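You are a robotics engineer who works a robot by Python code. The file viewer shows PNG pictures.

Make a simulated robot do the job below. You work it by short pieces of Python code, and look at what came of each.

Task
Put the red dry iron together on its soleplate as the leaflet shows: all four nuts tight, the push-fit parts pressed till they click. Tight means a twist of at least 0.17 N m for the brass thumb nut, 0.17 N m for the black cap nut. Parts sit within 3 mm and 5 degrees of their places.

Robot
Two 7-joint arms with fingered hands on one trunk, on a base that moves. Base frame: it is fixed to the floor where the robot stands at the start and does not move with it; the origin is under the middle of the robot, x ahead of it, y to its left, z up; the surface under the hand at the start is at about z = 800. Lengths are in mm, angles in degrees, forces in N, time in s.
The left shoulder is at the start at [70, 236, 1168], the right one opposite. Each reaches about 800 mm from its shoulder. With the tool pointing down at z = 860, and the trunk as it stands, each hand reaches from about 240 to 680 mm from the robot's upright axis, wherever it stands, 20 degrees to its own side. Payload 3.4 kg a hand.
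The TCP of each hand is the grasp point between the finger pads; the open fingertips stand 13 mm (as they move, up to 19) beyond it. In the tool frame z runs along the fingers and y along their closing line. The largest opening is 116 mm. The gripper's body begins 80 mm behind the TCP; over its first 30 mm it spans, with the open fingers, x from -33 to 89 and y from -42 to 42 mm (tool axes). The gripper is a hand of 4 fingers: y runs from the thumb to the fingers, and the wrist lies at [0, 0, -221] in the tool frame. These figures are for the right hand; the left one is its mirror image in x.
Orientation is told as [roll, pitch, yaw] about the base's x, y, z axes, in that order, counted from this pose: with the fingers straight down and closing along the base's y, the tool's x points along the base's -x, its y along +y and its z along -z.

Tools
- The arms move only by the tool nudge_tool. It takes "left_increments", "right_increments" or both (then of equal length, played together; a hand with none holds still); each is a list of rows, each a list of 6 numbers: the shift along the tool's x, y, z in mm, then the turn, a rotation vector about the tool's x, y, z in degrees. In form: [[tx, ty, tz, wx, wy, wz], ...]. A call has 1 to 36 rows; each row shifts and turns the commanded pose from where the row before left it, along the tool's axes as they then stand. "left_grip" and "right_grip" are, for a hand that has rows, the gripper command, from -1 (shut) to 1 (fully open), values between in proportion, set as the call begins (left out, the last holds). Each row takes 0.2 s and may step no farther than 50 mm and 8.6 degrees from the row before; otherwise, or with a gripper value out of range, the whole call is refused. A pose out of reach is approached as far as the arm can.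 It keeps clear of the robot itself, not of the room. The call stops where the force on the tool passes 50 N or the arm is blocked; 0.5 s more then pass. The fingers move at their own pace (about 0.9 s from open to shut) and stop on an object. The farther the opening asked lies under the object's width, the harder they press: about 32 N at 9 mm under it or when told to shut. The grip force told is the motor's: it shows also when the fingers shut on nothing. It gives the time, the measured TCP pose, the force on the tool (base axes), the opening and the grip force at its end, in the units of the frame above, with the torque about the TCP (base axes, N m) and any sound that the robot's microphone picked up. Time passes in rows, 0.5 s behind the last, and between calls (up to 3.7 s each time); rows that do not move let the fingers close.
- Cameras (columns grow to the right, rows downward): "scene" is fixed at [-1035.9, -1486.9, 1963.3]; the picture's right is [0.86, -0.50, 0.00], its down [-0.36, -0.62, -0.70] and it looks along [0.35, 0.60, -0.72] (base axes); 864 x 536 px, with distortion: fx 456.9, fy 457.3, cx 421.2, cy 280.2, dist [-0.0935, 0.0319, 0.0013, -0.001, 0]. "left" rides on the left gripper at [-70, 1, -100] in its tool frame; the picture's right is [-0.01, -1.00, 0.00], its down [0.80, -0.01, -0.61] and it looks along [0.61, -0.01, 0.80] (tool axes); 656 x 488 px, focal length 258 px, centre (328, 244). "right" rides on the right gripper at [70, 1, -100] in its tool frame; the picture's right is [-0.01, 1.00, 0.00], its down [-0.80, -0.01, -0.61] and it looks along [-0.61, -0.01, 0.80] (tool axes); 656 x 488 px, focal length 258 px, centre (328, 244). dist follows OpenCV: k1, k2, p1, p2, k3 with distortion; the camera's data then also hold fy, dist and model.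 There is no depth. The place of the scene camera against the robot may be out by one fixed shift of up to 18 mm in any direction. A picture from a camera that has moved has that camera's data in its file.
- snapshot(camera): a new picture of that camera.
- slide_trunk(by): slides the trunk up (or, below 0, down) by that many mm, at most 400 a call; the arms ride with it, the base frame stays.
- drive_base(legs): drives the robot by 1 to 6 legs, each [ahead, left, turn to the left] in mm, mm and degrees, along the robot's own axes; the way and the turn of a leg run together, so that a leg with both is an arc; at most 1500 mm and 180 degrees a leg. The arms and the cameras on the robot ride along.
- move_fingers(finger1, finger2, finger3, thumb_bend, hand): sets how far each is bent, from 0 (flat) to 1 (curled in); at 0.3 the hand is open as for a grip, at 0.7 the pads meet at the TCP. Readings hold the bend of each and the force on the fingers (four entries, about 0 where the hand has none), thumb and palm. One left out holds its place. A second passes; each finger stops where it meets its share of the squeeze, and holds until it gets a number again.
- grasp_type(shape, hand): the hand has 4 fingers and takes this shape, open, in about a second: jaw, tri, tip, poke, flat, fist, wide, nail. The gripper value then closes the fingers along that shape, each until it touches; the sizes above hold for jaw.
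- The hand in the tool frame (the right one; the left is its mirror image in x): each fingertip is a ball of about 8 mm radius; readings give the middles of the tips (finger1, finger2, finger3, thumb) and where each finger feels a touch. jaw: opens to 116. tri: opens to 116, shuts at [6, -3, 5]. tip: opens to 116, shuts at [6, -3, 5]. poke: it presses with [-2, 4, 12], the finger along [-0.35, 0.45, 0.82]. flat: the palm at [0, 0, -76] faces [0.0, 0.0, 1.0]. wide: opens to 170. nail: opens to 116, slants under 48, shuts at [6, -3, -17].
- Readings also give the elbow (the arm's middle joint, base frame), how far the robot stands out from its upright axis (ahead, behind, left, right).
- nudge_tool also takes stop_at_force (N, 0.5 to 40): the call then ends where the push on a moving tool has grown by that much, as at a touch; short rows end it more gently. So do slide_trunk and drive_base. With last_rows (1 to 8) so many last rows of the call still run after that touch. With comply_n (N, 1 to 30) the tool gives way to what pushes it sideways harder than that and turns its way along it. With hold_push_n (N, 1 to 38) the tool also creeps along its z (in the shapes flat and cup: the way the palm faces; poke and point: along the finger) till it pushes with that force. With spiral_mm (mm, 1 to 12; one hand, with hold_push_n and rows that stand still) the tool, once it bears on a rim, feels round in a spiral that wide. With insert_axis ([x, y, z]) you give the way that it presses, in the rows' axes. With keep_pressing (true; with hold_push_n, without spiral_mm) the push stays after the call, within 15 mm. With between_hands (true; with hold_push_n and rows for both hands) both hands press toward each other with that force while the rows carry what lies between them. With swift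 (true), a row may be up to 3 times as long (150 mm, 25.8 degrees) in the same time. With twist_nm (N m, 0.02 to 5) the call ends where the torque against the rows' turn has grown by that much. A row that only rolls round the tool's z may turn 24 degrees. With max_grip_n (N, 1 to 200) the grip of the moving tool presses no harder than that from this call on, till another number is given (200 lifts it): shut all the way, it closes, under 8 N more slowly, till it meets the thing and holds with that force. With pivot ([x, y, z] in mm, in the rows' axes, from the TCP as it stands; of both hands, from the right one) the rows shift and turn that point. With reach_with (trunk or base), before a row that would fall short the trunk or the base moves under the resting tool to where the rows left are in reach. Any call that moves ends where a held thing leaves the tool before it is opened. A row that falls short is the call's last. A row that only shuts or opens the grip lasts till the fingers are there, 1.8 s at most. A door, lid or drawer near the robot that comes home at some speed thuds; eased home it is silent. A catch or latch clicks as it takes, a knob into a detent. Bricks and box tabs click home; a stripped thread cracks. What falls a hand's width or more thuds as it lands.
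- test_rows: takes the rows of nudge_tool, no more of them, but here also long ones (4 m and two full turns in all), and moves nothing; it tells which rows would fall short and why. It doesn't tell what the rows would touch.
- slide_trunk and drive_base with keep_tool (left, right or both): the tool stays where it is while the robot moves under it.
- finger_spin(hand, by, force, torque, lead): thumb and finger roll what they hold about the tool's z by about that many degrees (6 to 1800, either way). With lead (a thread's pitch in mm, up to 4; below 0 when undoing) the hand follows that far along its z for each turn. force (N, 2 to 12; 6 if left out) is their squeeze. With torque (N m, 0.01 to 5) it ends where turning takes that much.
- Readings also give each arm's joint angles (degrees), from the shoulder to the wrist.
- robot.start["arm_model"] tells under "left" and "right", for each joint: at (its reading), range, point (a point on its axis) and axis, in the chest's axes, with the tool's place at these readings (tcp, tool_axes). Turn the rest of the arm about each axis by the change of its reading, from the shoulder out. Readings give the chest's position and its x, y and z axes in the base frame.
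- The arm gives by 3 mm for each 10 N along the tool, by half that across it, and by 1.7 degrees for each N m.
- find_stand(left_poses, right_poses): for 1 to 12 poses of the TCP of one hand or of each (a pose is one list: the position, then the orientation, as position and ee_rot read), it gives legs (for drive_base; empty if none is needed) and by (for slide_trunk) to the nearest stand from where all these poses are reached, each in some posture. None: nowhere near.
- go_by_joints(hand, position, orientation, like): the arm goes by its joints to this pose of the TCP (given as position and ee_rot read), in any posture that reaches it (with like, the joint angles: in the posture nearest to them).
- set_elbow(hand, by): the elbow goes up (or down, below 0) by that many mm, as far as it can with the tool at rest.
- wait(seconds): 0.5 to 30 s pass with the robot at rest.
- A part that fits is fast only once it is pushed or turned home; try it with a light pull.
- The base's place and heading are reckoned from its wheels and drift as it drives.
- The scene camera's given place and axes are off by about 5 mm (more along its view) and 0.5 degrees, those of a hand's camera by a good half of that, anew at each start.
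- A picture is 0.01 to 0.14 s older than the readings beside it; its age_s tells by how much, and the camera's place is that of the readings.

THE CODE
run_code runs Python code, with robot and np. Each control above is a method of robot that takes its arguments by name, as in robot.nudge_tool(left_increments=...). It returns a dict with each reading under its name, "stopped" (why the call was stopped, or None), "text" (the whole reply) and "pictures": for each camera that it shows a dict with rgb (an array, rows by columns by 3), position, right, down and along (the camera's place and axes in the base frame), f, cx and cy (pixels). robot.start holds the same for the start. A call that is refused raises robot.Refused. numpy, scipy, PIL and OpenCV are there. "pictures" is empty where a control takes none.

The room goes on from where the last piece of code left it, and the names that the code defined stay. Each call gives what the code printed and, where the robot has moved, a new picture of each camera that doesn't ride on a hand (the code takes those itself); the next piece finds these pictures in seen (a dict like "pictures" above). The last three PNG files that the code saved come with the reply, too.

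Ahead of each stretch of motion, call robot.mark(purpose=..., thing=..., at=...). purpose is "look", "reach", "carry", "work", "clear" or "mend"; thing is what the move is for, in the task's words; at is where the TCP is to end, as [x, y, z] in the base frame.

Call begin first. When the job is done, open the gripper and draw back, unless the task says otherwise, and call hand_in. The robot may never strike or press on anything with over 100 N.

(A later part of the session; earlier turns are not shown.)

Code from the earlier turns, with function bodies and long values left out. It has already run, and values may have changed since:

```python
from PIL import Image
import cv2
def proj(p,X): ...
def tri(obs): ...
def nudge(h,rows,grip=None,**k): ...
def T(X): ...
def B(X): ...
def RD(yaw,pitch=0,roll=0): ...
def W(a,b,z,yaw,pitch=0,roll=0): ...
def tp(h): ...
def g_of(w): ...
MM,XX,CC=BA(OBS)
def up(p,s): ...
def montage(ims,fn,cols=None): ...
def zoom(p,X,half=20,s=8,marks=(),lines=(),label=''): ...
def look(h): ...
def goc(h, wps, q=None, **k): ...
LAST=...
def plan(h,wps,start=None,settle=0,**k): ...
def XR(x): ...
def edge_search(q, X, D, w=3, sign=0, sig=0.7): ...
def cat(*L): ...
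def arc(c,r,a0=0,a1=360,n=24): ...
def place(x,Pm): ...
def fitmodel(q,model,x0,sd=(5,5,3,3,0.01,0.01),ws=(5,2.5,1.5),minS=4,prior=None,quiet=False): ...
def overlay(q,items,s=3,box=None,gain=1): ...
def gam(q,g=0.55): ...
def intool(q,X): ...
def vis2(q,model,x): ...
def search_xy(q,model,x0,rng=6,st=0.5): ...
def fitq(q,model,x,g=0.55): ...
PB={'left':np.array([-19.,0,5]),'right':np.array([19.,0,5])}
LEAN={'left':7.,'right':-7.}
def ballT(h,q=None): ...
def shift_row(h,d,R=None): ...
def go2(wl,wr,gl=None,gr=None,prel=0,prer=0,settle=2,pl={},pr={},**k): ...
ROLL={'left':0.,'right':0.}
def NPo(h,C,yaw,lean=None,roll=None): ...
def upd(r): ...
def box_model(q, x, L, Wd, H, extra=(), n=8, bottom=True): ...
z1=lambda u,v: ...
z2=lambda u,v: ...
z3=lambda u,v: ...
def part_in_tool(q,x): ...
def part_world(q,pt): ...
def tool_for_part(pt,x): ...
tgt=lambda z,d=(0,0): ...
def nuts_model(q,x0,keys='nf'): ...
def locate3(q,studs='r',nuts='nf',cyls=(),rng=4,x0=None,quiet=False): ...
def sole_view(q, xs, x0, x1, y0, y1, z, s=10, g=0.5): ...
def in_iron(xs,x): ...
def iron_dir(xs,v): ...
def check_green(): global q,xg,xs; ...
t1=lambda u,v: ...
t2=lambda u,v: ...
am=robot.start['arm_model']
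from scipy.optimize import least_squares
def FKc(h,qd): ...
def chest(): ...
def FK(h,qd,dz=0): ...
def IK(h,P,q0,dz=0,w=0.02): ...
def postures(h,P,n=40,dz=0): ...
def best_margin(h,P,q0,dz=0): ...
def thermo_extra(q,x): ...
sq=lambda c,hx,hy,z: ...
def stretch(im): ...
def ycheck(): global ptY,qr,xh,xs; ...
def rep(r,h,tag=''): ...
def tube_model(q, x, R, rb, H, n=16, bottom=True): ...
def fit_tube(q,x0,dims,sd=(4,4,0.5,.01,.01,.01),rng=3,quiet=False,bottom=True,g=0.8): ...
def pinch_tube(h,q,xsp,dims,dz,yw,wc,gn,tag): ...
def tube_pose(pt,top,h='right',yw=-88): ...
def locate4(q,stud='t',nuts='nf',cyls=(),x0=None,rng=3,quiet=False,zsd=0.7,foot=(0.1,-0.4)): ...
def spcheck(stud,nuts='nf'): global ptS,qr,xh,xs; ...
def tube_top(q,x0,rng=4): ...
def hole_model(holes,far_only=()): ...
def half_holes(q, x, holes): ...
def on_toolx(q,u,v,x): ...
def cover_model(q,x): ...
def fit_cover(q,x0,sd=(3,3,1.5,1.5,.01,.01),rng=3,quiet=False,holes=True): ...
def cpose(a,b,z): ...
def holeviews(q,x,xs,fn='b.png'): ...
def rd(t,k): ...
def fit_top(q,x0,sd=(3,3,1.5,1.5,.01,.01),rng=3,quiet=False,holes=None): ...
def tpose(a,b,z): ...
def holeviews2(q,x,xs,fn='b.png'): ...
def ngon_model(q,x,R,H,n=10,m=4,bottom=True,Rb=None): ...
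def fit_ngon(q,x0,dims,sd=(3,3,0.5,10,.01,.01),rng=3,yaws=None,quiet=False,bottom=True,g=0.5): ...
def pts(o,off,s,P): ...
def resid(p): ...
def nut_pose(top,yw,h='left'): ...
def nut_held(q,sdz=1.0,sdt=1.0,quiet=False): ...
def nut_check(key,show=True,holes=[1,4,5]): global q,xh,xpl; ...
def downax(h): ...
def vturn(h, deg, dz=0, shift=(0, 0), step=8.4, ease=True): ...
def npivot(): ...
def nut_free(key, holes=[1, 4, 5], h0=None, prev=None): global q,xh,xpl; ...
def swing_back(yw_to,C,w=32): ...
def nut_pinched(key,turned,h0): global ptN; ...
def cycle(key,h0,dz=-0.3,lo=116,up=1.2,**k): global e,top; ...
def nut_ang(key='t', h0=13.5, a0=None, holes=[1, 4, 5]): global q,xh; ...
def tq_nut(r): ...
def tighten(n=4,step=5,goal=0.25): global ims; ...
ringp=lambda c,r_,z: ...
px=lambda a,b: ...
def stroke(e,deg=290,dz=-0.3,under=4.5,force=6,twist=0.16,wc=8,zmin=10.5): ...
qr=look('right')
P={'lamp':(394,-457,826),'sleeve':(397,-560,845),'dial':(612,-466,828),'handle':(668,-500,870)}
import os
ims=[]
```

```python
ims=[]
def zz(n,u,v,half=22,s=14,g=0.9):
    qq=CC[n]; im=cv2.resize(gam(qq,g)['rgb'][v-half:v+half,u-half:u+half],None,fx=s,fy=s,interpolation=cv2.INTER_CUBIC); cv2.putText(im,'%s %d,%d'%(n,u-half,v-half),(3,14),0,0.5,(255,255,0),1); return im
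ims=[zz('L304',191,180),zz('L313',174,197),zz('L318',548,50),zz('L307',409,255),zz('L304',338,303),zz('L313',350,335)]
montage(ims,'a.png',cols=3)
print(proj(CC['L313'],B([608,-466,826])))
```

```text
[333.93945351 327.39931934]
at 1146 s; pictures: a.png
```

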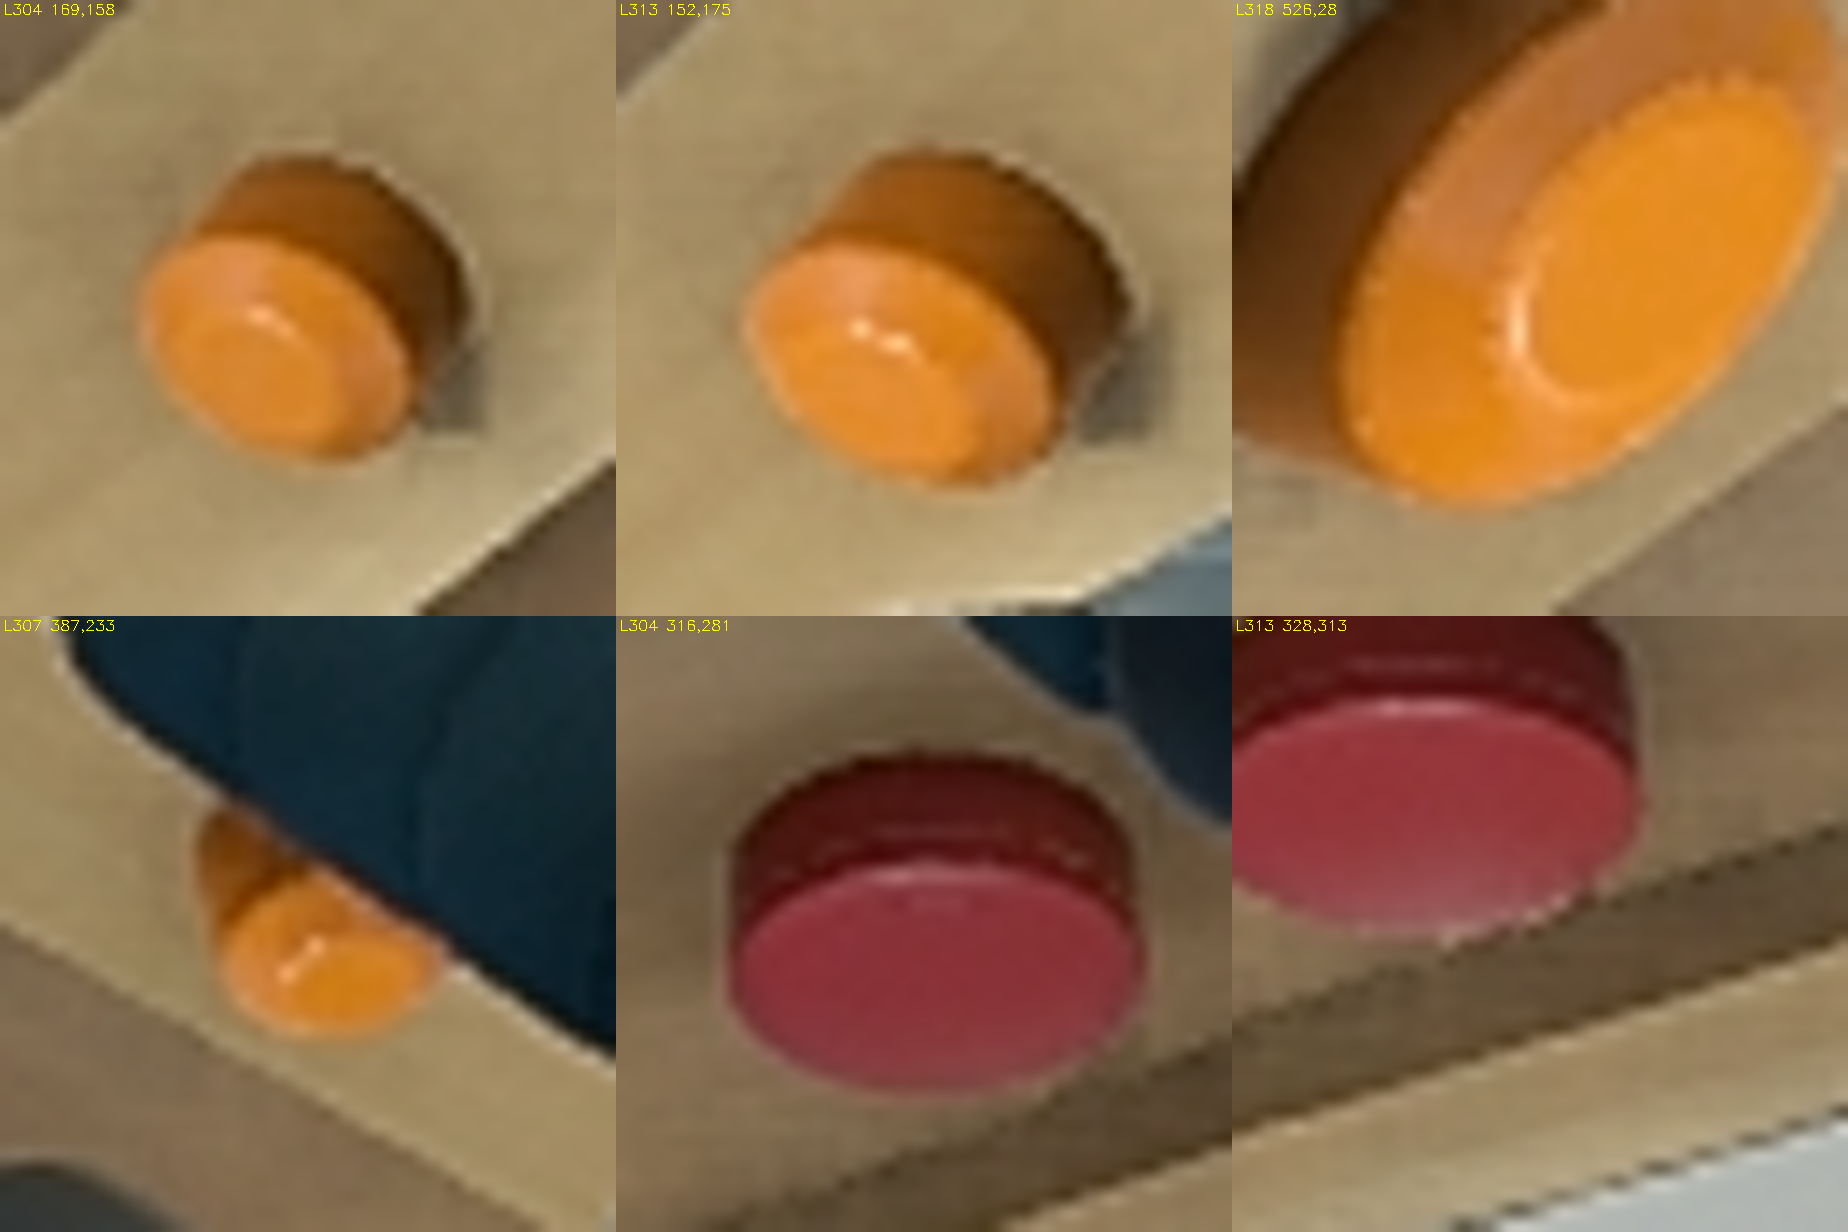

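```python
def pp(n,o,P,off=(0,0),s=14): return pts(o,off,s,P)
X,res=tri([(CC['L304'],*pts((169,158),(0,0),14,[(252,378)])[0]),(CC['L313'],*pts((152,175),(616,0),14,[(874,403)])[0]),(CC['L318'],*pts((526,28),(1232,0),14,[(1665,240)])[0]),(CC['L307'],*pts((387,233),(0,616),14,[(345,985)])[0])])
print('lamp top',T(X),res)
X2,res=tri([(CC['L304'],*pts((169,158),(0,0),14,[(275,350)])[0]),(CC['L313'],*pts((152,175),(616,0),14,[(900,367)])[0]),(CC['L318'],*pts((526,28),(1232,0),14,[(1590,225)])[0]),(CC['L307'],*pts((387,233),(0,616),14,[(333,950)])[0])])
print('lamp shoulder',T(X2),res)
```

```text
lamp top [ 400.1134175  -462.19715298  834.51737059] [array([ 0., -1.]), array([-0.7,  0.2]), array([-1.9,  2.5]), array([ 1.9, -0.1])]
lamp shoulder [ 400.1691576  -462.11253455  831.53286816] [array([ 0.1, -1. ]), array([-0.4,  0.2]), array([-0.9,  2.7]), array([ 1.9, -0.3])]
at 1146 s; pictures: none, as the robot has not moved
```

```python
def rev_model(q,x,rings,n=14):
    # rings: (r, z, kind) kind: 'all','near','far'
    p,Q_=XR(np.array(x,float)); d=Q_.T@(q['position']-p); az=np.degrees(np.arctan2(d[1],d[0])); L=[]
    for r_,z,kind in rings:
        if kind=='all': L.append(arc([0,0,z],r_,az,az+360*(1-1/(2*n)),2*n))
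        elif kind=='near': L.append(arc([0,0,z],r_,az-75,az+75,n))
        elif kind=='wide': L.append(arc([0,0,z],r_,az-115,az+115,n+6))
        elif kind=='far': L.append(arc([0,0,z],r_,az+180-70,az+180+70,n))
    return cat(*L)
def multi_rev(names,x0,d0,ringf,sdd,g=0.8,ws=(3,2,1.5,1.5),sv=1.0):
    qs=[CC[n] for n in names]; nd=len(d0); v=np.r_[x0[:3],d0,np.zeros(3*len(qs))]; v0=v.copy()
    X_=lambda v,i: np.r_[v[:3]+v[3+nd+3*i:6+nd+3*i],0,0,0]
    for w in ws:
        obs=[]
        for i,qq in enumerate(qs):
            x=X_(v,i); M=rev_model(qq,x,ringf(v[3:3+nd])); Mv=vis2(qq,M,x); ok=np.array([(np.abs(Mv[0]-m).sum(1)<1e-9).any() for m in M[0]]) if len(Mv[0]) else np.zeros(len(M[0]),bool)
            uv,nv,m=edge_search(gam(qq,g),place(x,M[0]),M[1]@XR(x)[1].T,w); obs.append((uv,nv,ok&(m>2)))
        def f(y):
            E=[]
            for i,(qq,(uv,nv,ok)) in enumerate(zip(qs,obs)):
                x=X_(y,i); M=rev_model(qq,x,ringf(y[3:3+nd])); e=((proj(qq,place(x,M[0]))-uv)*nv).sum(1)[ok]/0.3; E.append(np.sign(e)*np.sqrt(2*np.log1p(e*e/2)))
            return np.r_[np.concatenate(E),(y[3:3+nd]-v0[3:3+nd])/sdd,y[3+nd:]/sv,(y[:3]-v0[:3])/10]
        v=least_squares(f,v).x
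    print('centre',v[:3].round(2),'dims',v[3:3+nd].round(2),'offsets',v[3+nd:].reshape(-1,3).round(1).tolist())
    ims=[]
    for i,qq in enumerate(qs):
        x=X_(v,i); M=rev_model(qq,x,ringf(v[3:3+nd])); P_=place(x,M[0]); uv=proj(qq,P_); c=uv.mean(0).astype(int); hf=int(np.ptp(uv,axis=0).max()*0.65)+3; s=max(2,int(220/hf))
        ims.append(overlay(gam(qq,g),[P_],s=s,box=(max(0,c[0]-hf),max(0,c[1]-hf),c[0]+hf,c[1]+hf)))
    return v,ims
lampf=lambda d:[(d[1],0,'all'),(d[0],-d[2],'wide'),(d[0],-d[3],'near')]
v,ims=multi_rev(['L304','L313','L318','L305'],[400.1,-462.2,834.5],[8.5,5,3,12],lampf,np.array([2,2,2,4]))
montage(ims,'a.png')
Xd,res=tri([(CC['L304'],*pts((316,281),(616,616),14,[(935,975)])[0]),(CC['L313'],*pts((328,313),(1232,616),14,[(1420,815)])[0]),(CC['R233'],514,155.5)]); print(T(Xd),res)
```

```text
centre [ 400.83 -462.4   834.86] dims [ 6.88  4.34  2.99 11.97] offsets [[-0.1, -0.3, 0.0], [-0.3, -0.1, -1.2], [0.4, 0.5, 1.4], [-0.1, -0.2, -0.2]]
[ 618.00182433 -463.83214863  821.64666607] [array([ 0.6, -0.6]), array([-0.9,  0.4]), array([ 0.9, -0.3])]
at 1146 s; pictures: a.png
```

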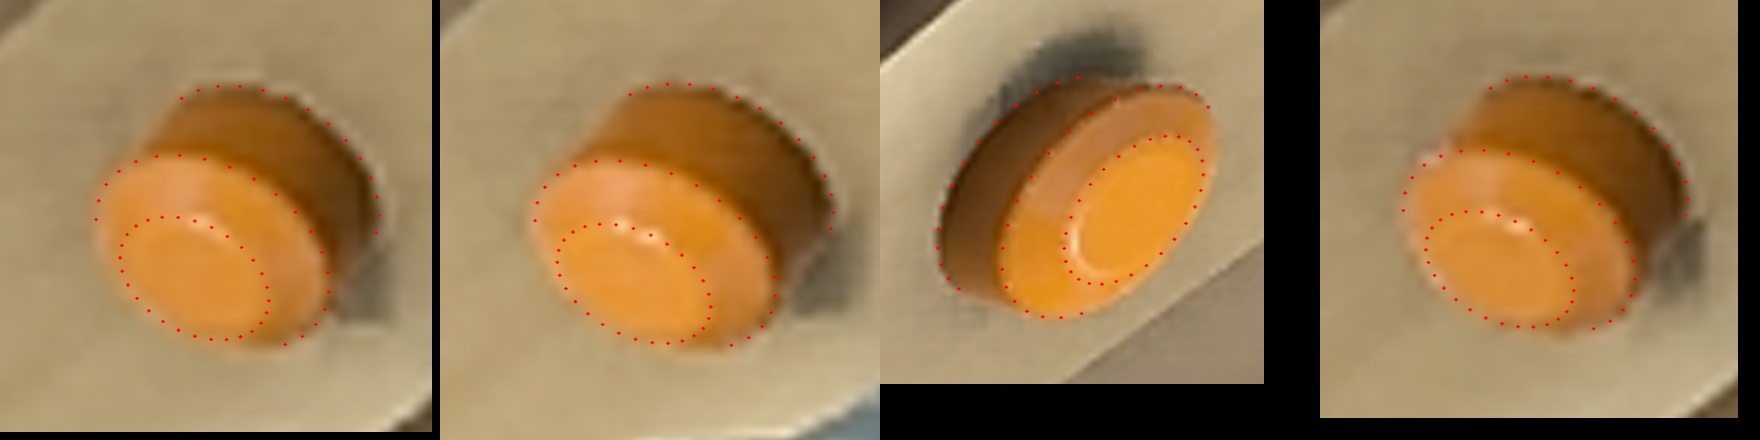

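```python
LAMP=(6.95,4.3,3.0,12.0)
dialf=lambda d:[(d[0],0,'all'),(d[0],-d[1],'near')]
v,ims=multi_rev(['L304','L313','R233','L189','L192','L305'],[616,-463,824],[17,12],dialf,np.array([3,4]),ws=(5,4,3,2,1.5),sv=1.5)
montage(ims,'a.png',cols=4)
```

```text
centre [ 616.48 -464.91  822.78] dims [18.62 11.52] offsets [[0.7, 0.7, 0.6], [-0.3, 3.1, 0.1], [-0.8, 0.6, 1.9], [-0.0, -5.6, -4.5], [0.5, -0.6, 0.3], [0.0, 1.8, 1.4]]
at 1146 s; pictures: a.png
```

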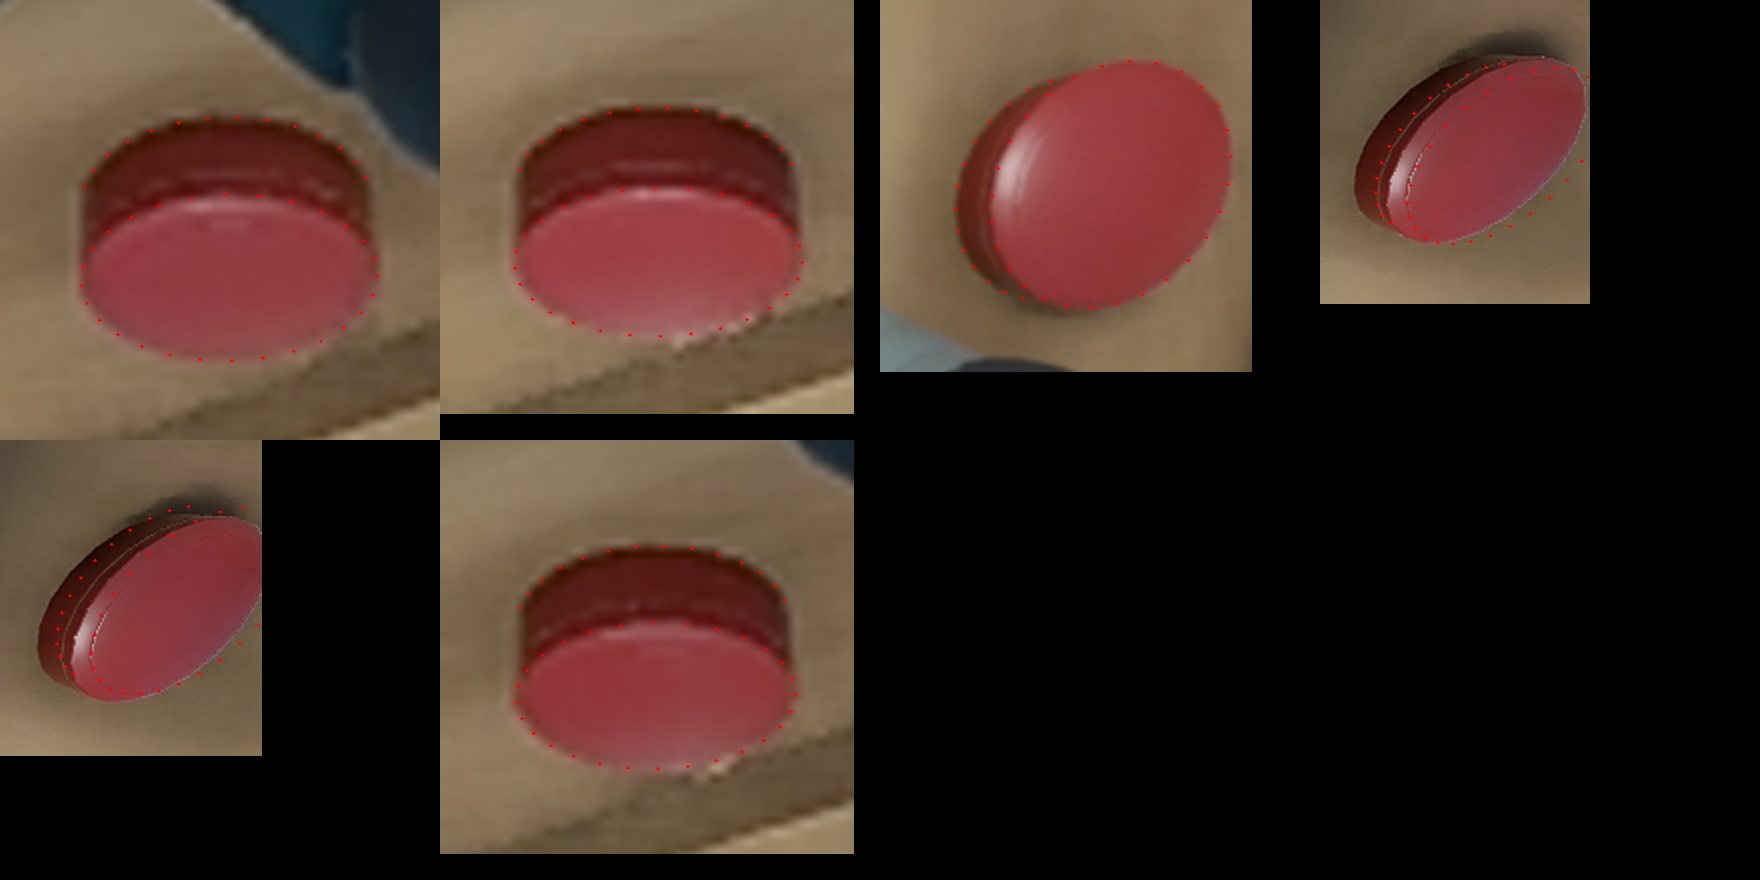

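```python
def obs_pose(th,dist,hgt,p,ctr=(427,-280,868)):
    R=RD(th-180,-p,0); cam=B([ctr[0]+dist*np.cos(np.radians(th)),ctr[1]+dist*np.sin(np.radians(th)),ctr[2]+hgt])
    return (cam-R@np.array([-70,1,-100.]),R)
cb=ballT('left'); y0=tp('left')[1][2]
for th,dist,hgt,p in [(45,170,130,52),(35,170,130,52),(40,165,140,48),(55,170,130,52)]:
    po=obs_pose(th,dist,hgt,p)
    wl=[NPo('left',cb+[0,0,28],y0),W(470,-250,925,-100,-18),po]
    rows=plan('left',wl); t=robot.test_rows(left_increments=rows)
    print(th,p,T(po[0]).round(),T(po[1][:,2]).round(2),len(rows),t['text'][:300].replace('\n',' | '))
```

```text
45 52 [ 521. -184.  881.] [-0.56 -0.56 -0.62] 15 left hand would fall short: row 14, 15 (row 14: joint 7 at its end (1 is at the shoulder); short by 4.0 mm and 2.0 degrees; another posture of the arm reaches the last pose; with reach_with the robot looks for a place from which the rows are in reach) | left fingertips at the last pose, as now bent (b
35 52 [ 536. -202.  881.] [-0.65 -0.45 -0.62] 16 left hand would fall short: row 14, 15 (row 14: joint 7 at its end (1 is at the shoulder); short by 9.0 mm and 5.0 degrees; another posture of the arm reaches the last pose; with reach_with the robot looks for a place from which the rows are in reach) | left fingertips at the last pose, as now bent (b
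40 48 [ 532. -191.  889.] [-0.57 -0.48 -0.67] 16 left hand would fall short: row 15, 16 (row 15: joint 7 at its end (1 is at the shoulder); short by 8.0 mm and 4.0 degrees; another posture of the arm reaches the last pose; with reach_with the robot looks for a place from which the rows are in reach) | left fingertips at the last pose, as now bent (b
55 52 [ 503. -169.  881.] [-0.45 -0.65 -0.62] 14 every row is in reach | left fingertips at the last pose, as now bent (base frame): [[534.0, -102.0, 891.0], [533.0, -74.0, 862.0], [524.0, -70.0, 862.0], [505.0, -88.0, 891.0]]
at 1146 s; pictures: scene
```

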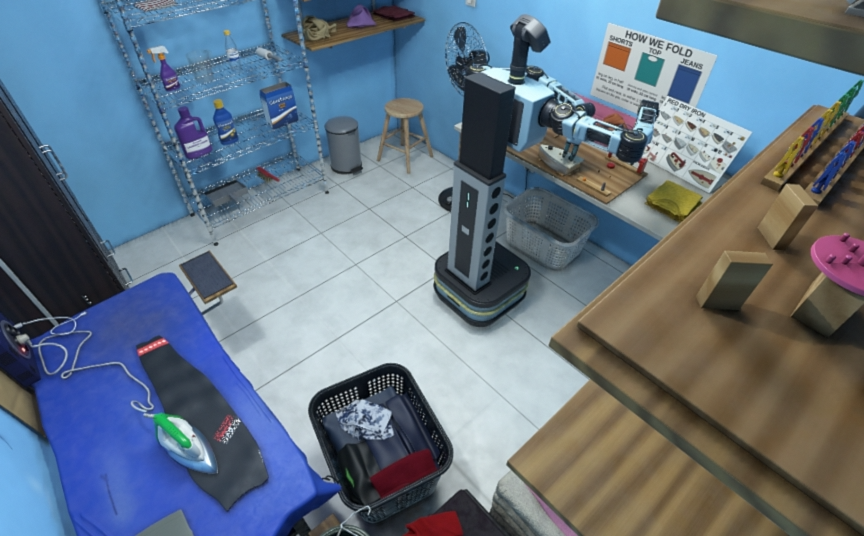

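```python
def cam_pose(cam,yaw,p):
    R=RD(yaw,-p,0); return (B(cam)-R@np.array([-70,1,-100.]),R)
def fake_proj(po,X):
    t,R=po; c=t+R@np.array([-70,1,-100.]); d=R.T@(B(X)-c); z=d@[0.61,-0.01,0.8]; return np.array([328+258*(d@[-0.01,-1,0])/z,244+258*(d@[0.8,-0.01,-0.61])/z]).round()
po=cam_pose([555,-175,1000],-120,48); print(T(po[0]).round(),[fake_proj(po,X) for X in [(426,-213,868),(428,-379,868),(396,-326,868),(427,-294,875),(428,-379,950),(426,-213,940)]])
wl=[NPo('left',cb+[0,0,28],y0),W(485,-265,925,-92,-16),po]
rows=plan('left',wl); t=robot.test_rows(left_increments=rows); print(len(rows),t['text'][:400])
XL=np.array([400.0,-462.6,834.8,0,0,0])
wr=[NPo('right',[440,-505,915],-86,14),NPo('right',[XL[0],XL[1],858],-88)]
rows=plan('right',wr+[NPo('right',[XL[0],XL[1],832],-88)]); t=robot.test_rows(right_increments=rows); print(len(rows),t['text'][:400])
print(LEAN,ROLL,PB)
```

```text
[ 540. -198.  881.] [array([487., 122.]), array([341., -69.]), array([423., -33.]), array([414.,   9.]), array([ 353., -380.]), array([634., -33.])]
14 every row is in reach
left fingertips at the last pose, as now bent (base frame): [[577.0, -125.0, 890.0], [574.0, -95.0, 863.0], [565.0, -92.0, 863.0], [546.0, -113.0, 890.0]]
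7 every row is in reach
right fingertips at the last pose, as now bent (base frame): [[489.0, -348.0, 846.0], [497.0, -382.0, 832.0], [452.0, -392.0, 832.0], [444.0, -357.0, 846.0]]
{'left': 6, 'right': 20.0} {'left': 0, 'right': 0.0} {'left': array([-19.,   0.,   5.]), 'right': array([-19.,   0.,   5.])}
at 1146 s; pictures: scene
```

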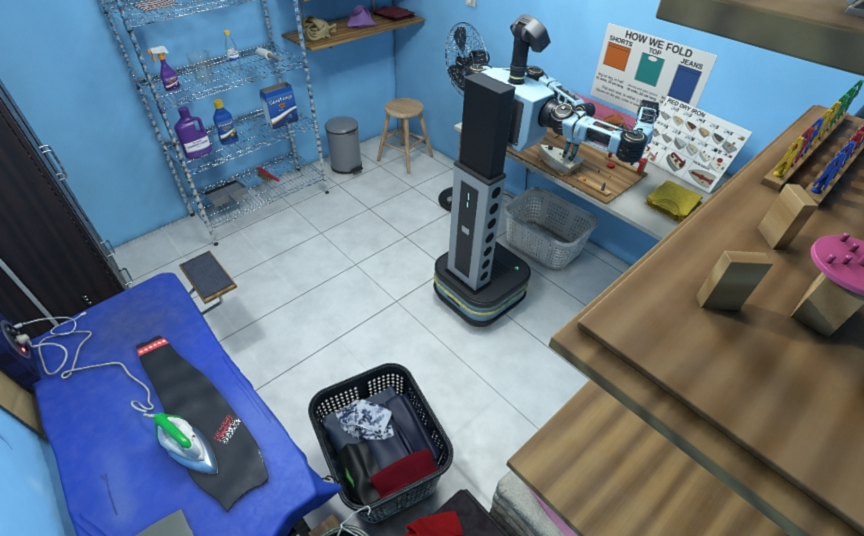

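```python
for cam,yw,p in [([555,-170,995],-118,64),([550,-160,990],-116,66),([545,-160,990],-120,64),([560,-185,1000],-115,64)]:
    po=cam_pose(cam,yw,p); print(T(po[0]).round(),[fake_proj(po,X).tolist() for X in [(426,-213,868),(428,-379,868),(396,-326,868),(427,-294,875),(428,-379,950)]])
    wl=[NPo('left',cb+[0,0,28],y0),W(485,-265,925,-90,-22),po]
    rows=plan('left',wl); t=robot.test_rows(left_increments=rows); print(len(rows),t['text'][:200].replace('\n',' | '))
    print('   ',IK('left',po,np.array(LAST['left_joint angles'])))
print(am['left']['range'])
```

```text
[ 526. -222.  888.] [[478.0, 195.0], [344.0, 58.0], [410.0, 81.0], [404.0, 108.0], [353.0, -96.0]]
15 every row is in reach | left fingertips at the last pose, as now bent (base frame): [[569.0, -147.0, 901.0], [562.0, -125.0, 868.0], [553.0, -122.0, 868.0], [538.0, -136.0, 901.0]]
    (array([  44.28328567,   22.91982079,  -54.73962067,   78.58282785,  -69.94010221,   79.12471098, -172.        ]), np.float64(0.02888916133175636))
[ 522. -216.  885.] [[471.0, 195.0], [343.0, 61.0], [407.0, 84.0], [399.0, 108.0], [352.0, -89.0]]
15 every row is in reach | left fingertips at the last pose, as now bent (base frame): [[564.0, -141.0, 898.0], [556.0, -120.0, 865.0], [546.0, -118.0, 865.0], [532.0, -131.0, 899.0]]
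    (array([  40.71284628,   24.5343935 ,  -52.31766749,   81.06101813,  -69.89551145,   77.9468649 , -172.        ]), np.float64(0.030136592538952924))
[ 515. -211.  883.] [[452.0, 181.0], [318.0, 48.0], [385.0, 70.0], [377.0, 96.0], [315.0, -114.0]]
15 every row is in reach | left fingertips at the last pose, as now bent (base frame): [[555.0, -138.0, 896.0], [549.0, -116.0, 862.0], [540.0, -112.0, 862.0], [524.0, -126.0, 896.0]]
    (array([  38.79113445,   21.44729396,  -47.49153961,   80.2730781 ,  -75.5689809 ,   85.00563069, -172.        ]), np.float64(0.05070451812690984))
[ 534. -238.  893.] [[507.0, 223.0], [371.0, 73.0], [438.0, 100.0], [432.0, 128.0], [394.0, -75.0]]
15 every row is in reach | left fingertips at the last pose, as now bent (base frame): [[580.0, -161.0, 906.0], [572.0, -140.0, 873.0], [563.0, -137.0, 873.0], [548.0, -152.0, 906.0]]
    (array([  45.71041811,   22.19164054,  -56.60720141,   78.83826643,  -69.71653623,   74.82130711, -169.45440658]), np.float64(0.025552584547842157))
[[-66.0, 170.0], [-23.0, 147.0], [-147.0, 147.0], [2.0, 144.0], [-164.0, 164.0], [-115.0, 115.0], [-172.0, 172.0]]
at 1146 s; pictures: scene
```

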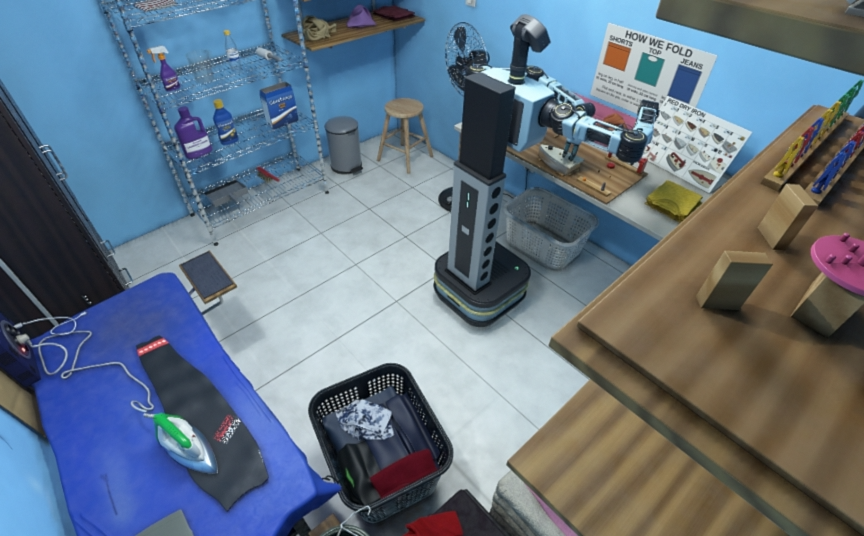

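```python
OBS=cam_pose([555,-170,993],-114,64)
wl=[NPo('left',cb+[0,0,28],y0),W(485,-265,925,-88,-22),OBS]
robot.mark(purpose='reach',thing='orange lamp',at=NPo('right',[XL[0],XL[1],832],-88)[0].tolist())
r=go2(wl,wr,gl=g_of(32),gr=g_of(26),prel=2,prer=7,max_grip_n=6); rep(r,'left'); rep(r,'right')
ql=look('left'); q=look('right')
Image.fromarray(np.hstack([up(gam(ql,0.8),1.5),up(gam(q,0.8),1.5)])).save('a.png')
```

```text
rows 17
 yaw -114 stop  | F [ 0.3 -1.2 -0.6] mean [-0.03  0.35 -0.2 ] tq -0.070 w 30.7 ff [0.0, 0.0, 0.0, 0.0, 0.0, 0.1] touch None []
 yaw -88 stop  | F [ 0.5 -0.5  0. ] mean [ 0.02  0.31 -0.13] tq -0.018 w 24.1 ff [0.0, 0.0, 0.0, 0.1, 0.0, 0.0] touch None []
L323 tool(T) [ 529.72 -224.34  885.96] [  -0.85  -64.35 -113.82] read [ 530.4 -223.3  883. ]
R324 tool(T) [ 401.1  -444.89  870.5 ] [  0.19  20.   -87.86] read [ 401.3 -445.1  869.4]
at 1152 s; pictures: scene, a.png
```

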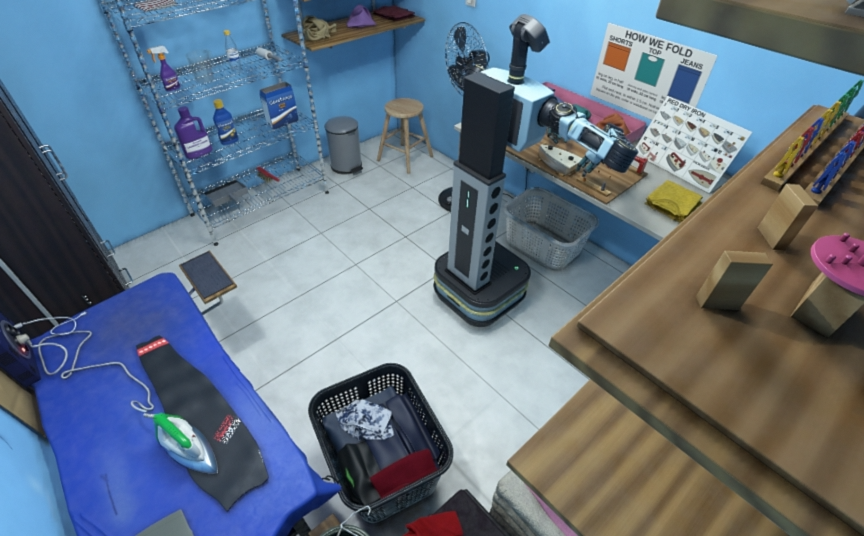

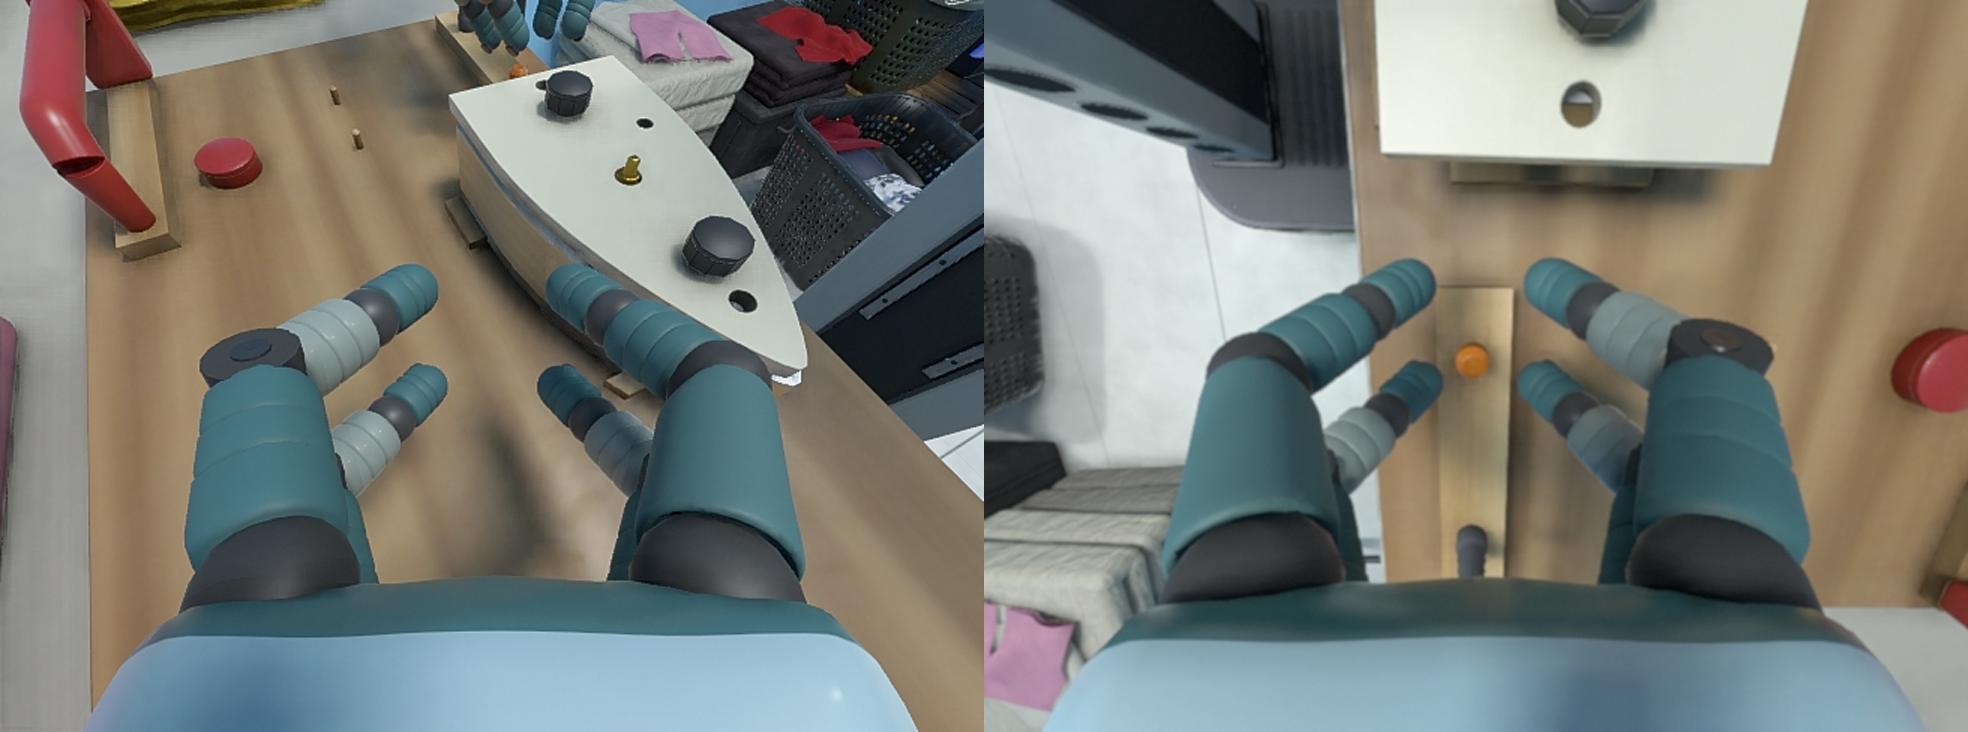

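```python
def fit_rev(q,x0,rings,sd=(4,4,0.7,.01,.01,.01),rng=3,g=0.8,quiet=False,occl=True,ws=(2.5,1.5,1.5),n=12):
    x0=np.array(x0,float); M=rev_model(q,x0,rings,n=n)
    if occl: M=vis2(q,M,x0)
    G=gam(q,g); x=search_xy(G,M,x0,rng,0.4) if rng else x0
    x=fitmodel(G,M,x,sd=sd,ws=ws,prior=np.r_[x[:2],x0[2:]],minS=1.5,quiet=True)
    if not quiet: print(q['name'],'fit',x.round(2),'Q %.2f'%fitq(q,M,x),'n',len(M[0]))
    return x,M
def view(q,items,c,hf=30,s=10,g=0.8):
    u,v=proj(q,c).astype(int); u=int(np.clip(u,hf,655-hf)); v=int(np.clip(v,hf,487-hf)); return overlay(gam(q,g),items,s=s,box=(u-hf,v-hf,u+hf,v+hf))
RL=[(6.95,-3,'all'),(6.95,-12,'near'),(4.3,0,'all')]
xl,M=fit_rev(q,XL,RL,rng=5)
xplR,Mp=fit_top(q,[427,-355,867.5,0.6,0,0],holes=[5],rng=4)
xplL,MpL=fit_top(ql,[428,-354,867.5,0.6,0,0],sd=(4,4,4,2,1,1),holes=[1,4],rng=6)
montage([view(q,[place(xl,M[0])],B(xl[:3]),hf=30,s=10),overlay(gam(ql,0.8),[place(xplL,MpL[0])],s=3,box=(280,20,560,270))],'a.png')
```

```text
R324 fit [ 398.09 -462.23  834.88    0.      0.     -0.  ] Q 0.68 n 60
R324 top plate [ 425.35 -353.73  868.67   -0.03    0.      0.  ] Q 1.00 in tool [84.13 27.52 32.65]
L323 top plate [ 425.96 -354.08  869.02    0.14   -0.01    0.07] Q 1.00 in tool [-54.26 -40.28 152.7 ]
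at 1152 s; pictures: a.png
```

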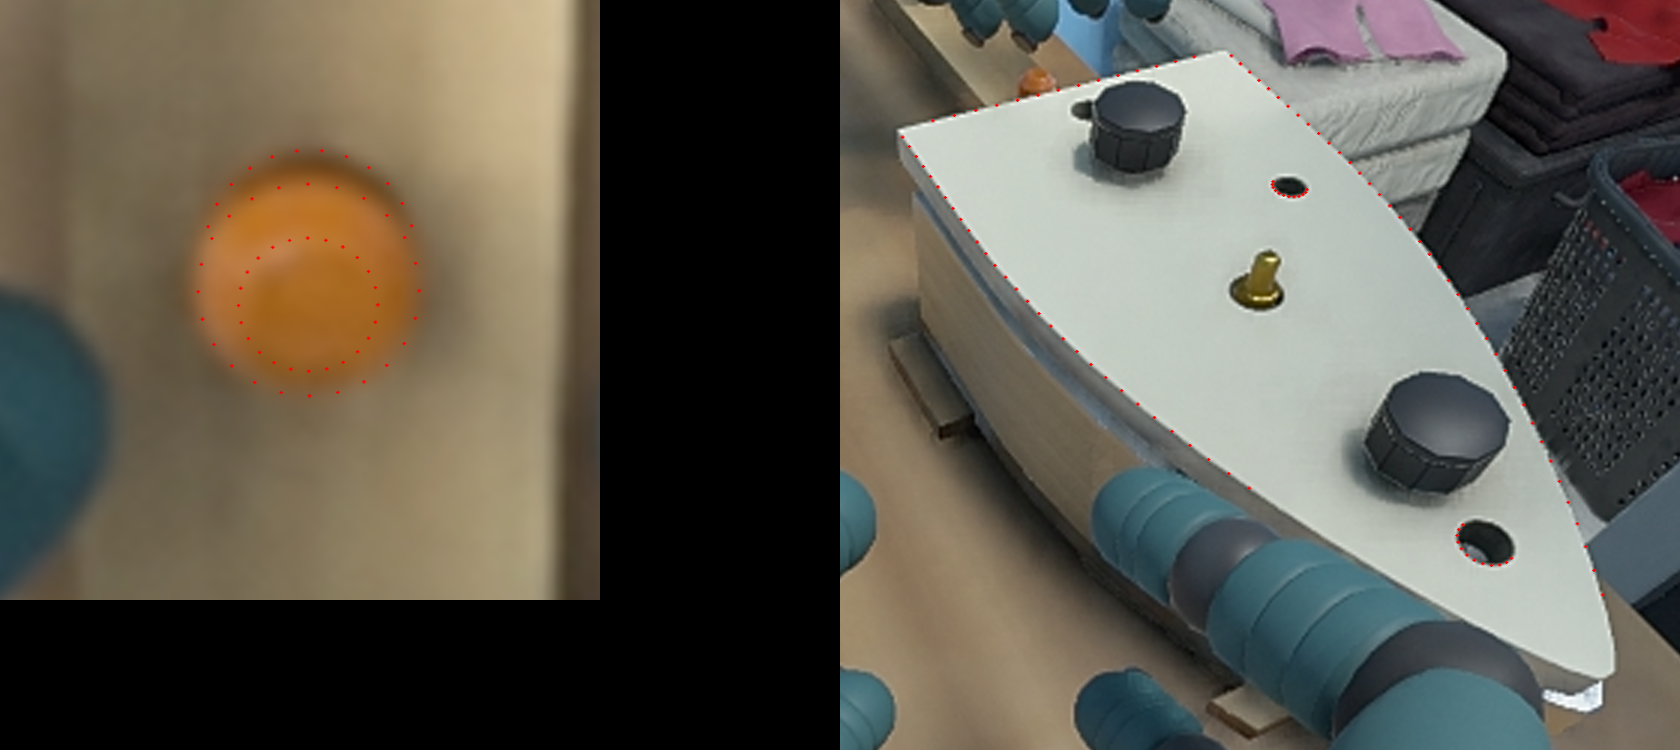

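```python
h='right'
RL1=[(6.95,-3,'all')]
xl,M=fit_rev(q,[398.1,-461.6,835.8,0,0,0],RL1,rng=1.2,sd=(3,3,0.3,.01,.01,.01))
Cs=np.r_[xl[:2],xl[2]-2.0]
r=goc(h,[NPo(h,Cs+[0,0,10],-88),NPo(h,Cs,-88)],q,pk=dict(vmax=10,blend=3,settle=2)); rep(r,h,'down')
q=look(h); xl,M=fit_rev(q,xl,RL1,rng=2.5,sd=(3,3,0.3,.01,.01,.01)); xplR,Mp=fit_top(q,xplR,holes=[5],rng=4)
print(xl[:3]-ballT(h,q), 'plate-ball',xplR[2]-ballT(h,q)[2])
ql=look('left')
montage([view(q,[place(xl,M[0])],B(xl[:3]),hf=50,s=7),overlay(gam(ql,0.8),[],s=7,box=(300,0,400,100))],'a.png')
```

```text
R324 fit [ 397.88 -461.74  835.65    0.      0.      0.  ] Q 1.00 n 24
down yaw -88 stop  | F [-0.1 -0.4  0.2] mean [ 0.34  0.32 -0.02] tq 0.001 w 24.1 ff [0.0, 0.0, 0.1, 0.0, 0.0, 0.1] touch None []
R325 tool(T) [ 397.28 -446.81  843.7 ] [  0.11  19.99 -87.88] read [ 397.3 -445.3  842.8]
R325 fit [ 398.66 -463.28  835.59    0.      0.      0.  ] Q 1.00 n 24
R325 top plate [ 426.15 -355.17  868.38   -0.04    0.      0.  ] Q 1.00 in tool [93.5  32.22  7.8 ]
[ 0.77177954 -0.33820705  3.09068025] plate-ball 35.87830363434546
L326 tool(T) [ 529.69 -224.51  885.83] [  -0.84  -64.34 -113.82] read [ 530.4 -223.5  882.9]
at 1154 s; pictures: scene, a.png
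```

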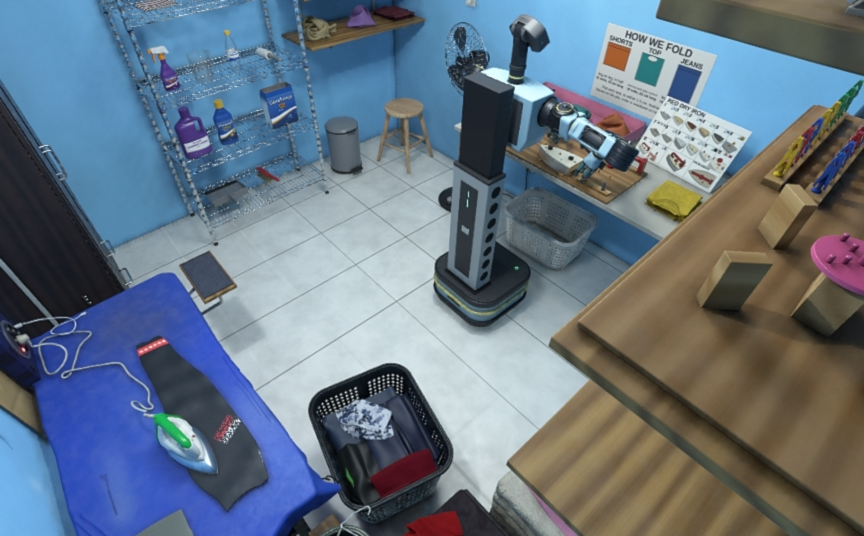

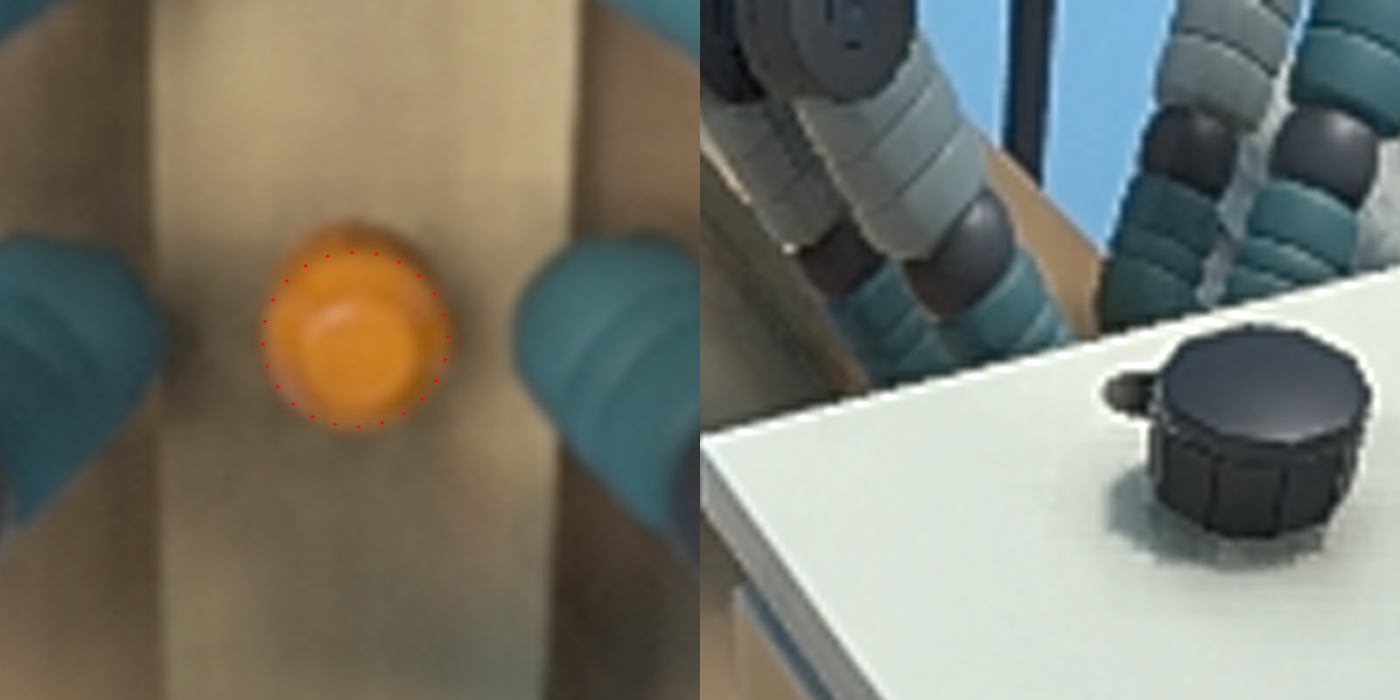

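```python
r=nudge(h,[shift_row(h,[0.6,-0.3,-0.2])]+[[0.]*6]*5,g_of(4),max_grip_n=5.5); rep(r,h,'pinch'); print(r['right_fingertips'])
q=look(h); xl,M=fit_rev(q,xl,RL1,rng=2,sd=(3,3,0.3,.01,.01,.01)); print(intool(q,B(xl[:3])))
montage([view(q,[place(xl,M[0])],B(xl[:3]),hf=50,s=7)],'a.png')
```

```text
pinch yaw -88 stop  | F [-1.5 -0.3 -1.5] mean [ 0.53  0.1  -0.77] tq -0.006 w 9.6 ff [0.0, 4.6, 4.2, 0.0, 0.0, 0.0] touch [None, [-20.6, 16.6, 13.2], [-22.3, -14.7, 14.0], None] []
[[19.3, 7.4, 1.4], [-18.9, 16.5, 5.0], [-19.1, -13.6, 5.1], [18.3, -7.5, 3.3]]
R327 tool(T) [ 397.88 -446.71  843.77] [  0.16  20.03 -87.88] read [ 397.8 -446.5  843.4]
R327 fit [ 398.92 -463.34  835.54   -0.      0.      0.  ] Q 1.00 n 20
[-18.47077985   0.41811863   2.0256542 ]
at 1156 s; pictures: scene, a.png
```

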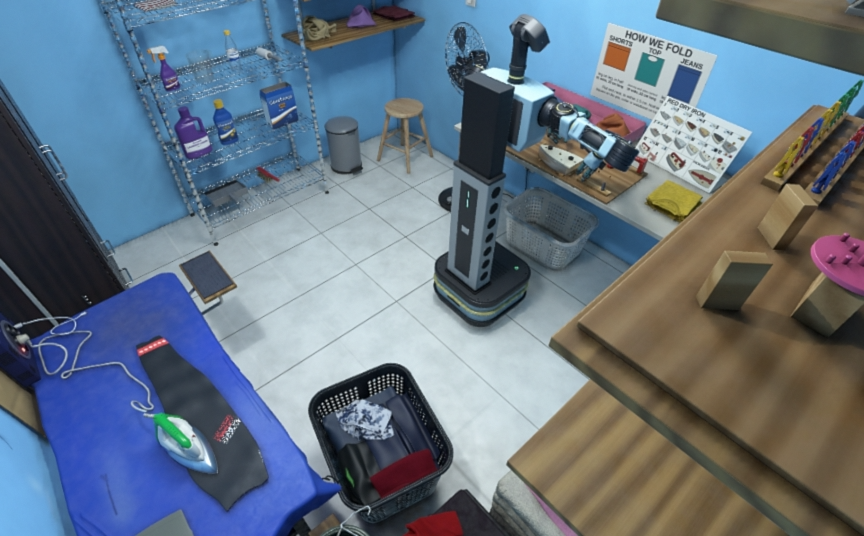

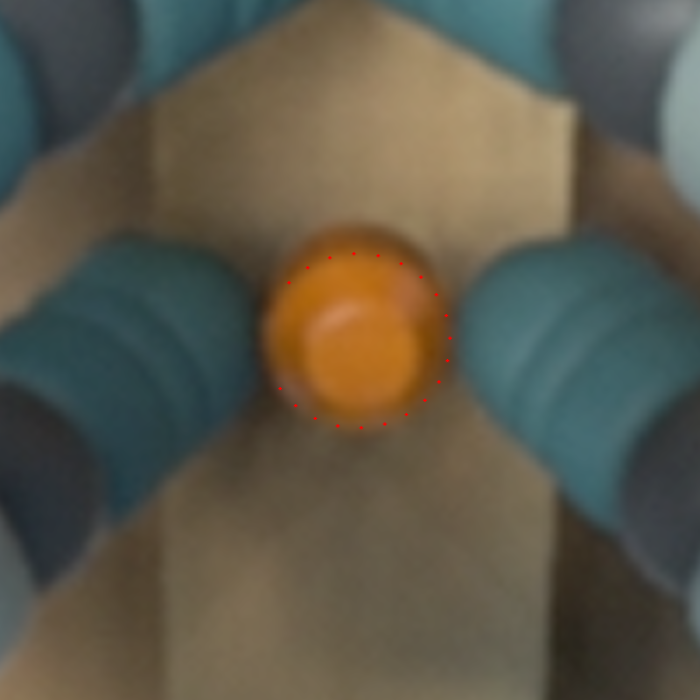

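```python
r=nudge(h,[shift_row(h,[0,0,1.3])]+[[0.]*6]*4,g_of(4),max_grip_n=5.5); rep(r,h,'pinch'); print(r['right_fingertips'])
q=look(h); xl,M=fit_rev(q,xl,RL1,rng=2,sd=(3,3,0.3,.01,.01,.01)); print(intool(q,B(xl[:3])))
montage([view(q,[place(xl,M[0])],B(xl[:3]),hf=50,s=7)],'a.png')
```

```text
pinch yaw -88 stop  | F [-0.1  0.6 -4.4] mean [ 0.28  0.65 -4.46] tq -0.019 w 9.6 ff [0.1, 4.2, 4.1, 0.1, 0.1, 0.0] touch [None, [-21.0, 17.5, 14.0], [-21.9, -14.6, 13.9], None] []
[[19.3, 7.4, 1.4], [-18.9, 16.5, 5.0], [-19.1, -13.6, 5.1], [18.3, -7.5, 3.3]]
R328 tool(T) [ 398.15 -447.34  843.65] [  0.06  20.06 -87.97] read [ 398.  -446.6  843.5]
R328 fit [ 398.9  -463.9   835.59   -0.      0.      0.  ] Q 0.95 n 21
[-18.3363224    0.15791022   1.8817831 ]
at 1157 s; pictures: scene, a.png
```

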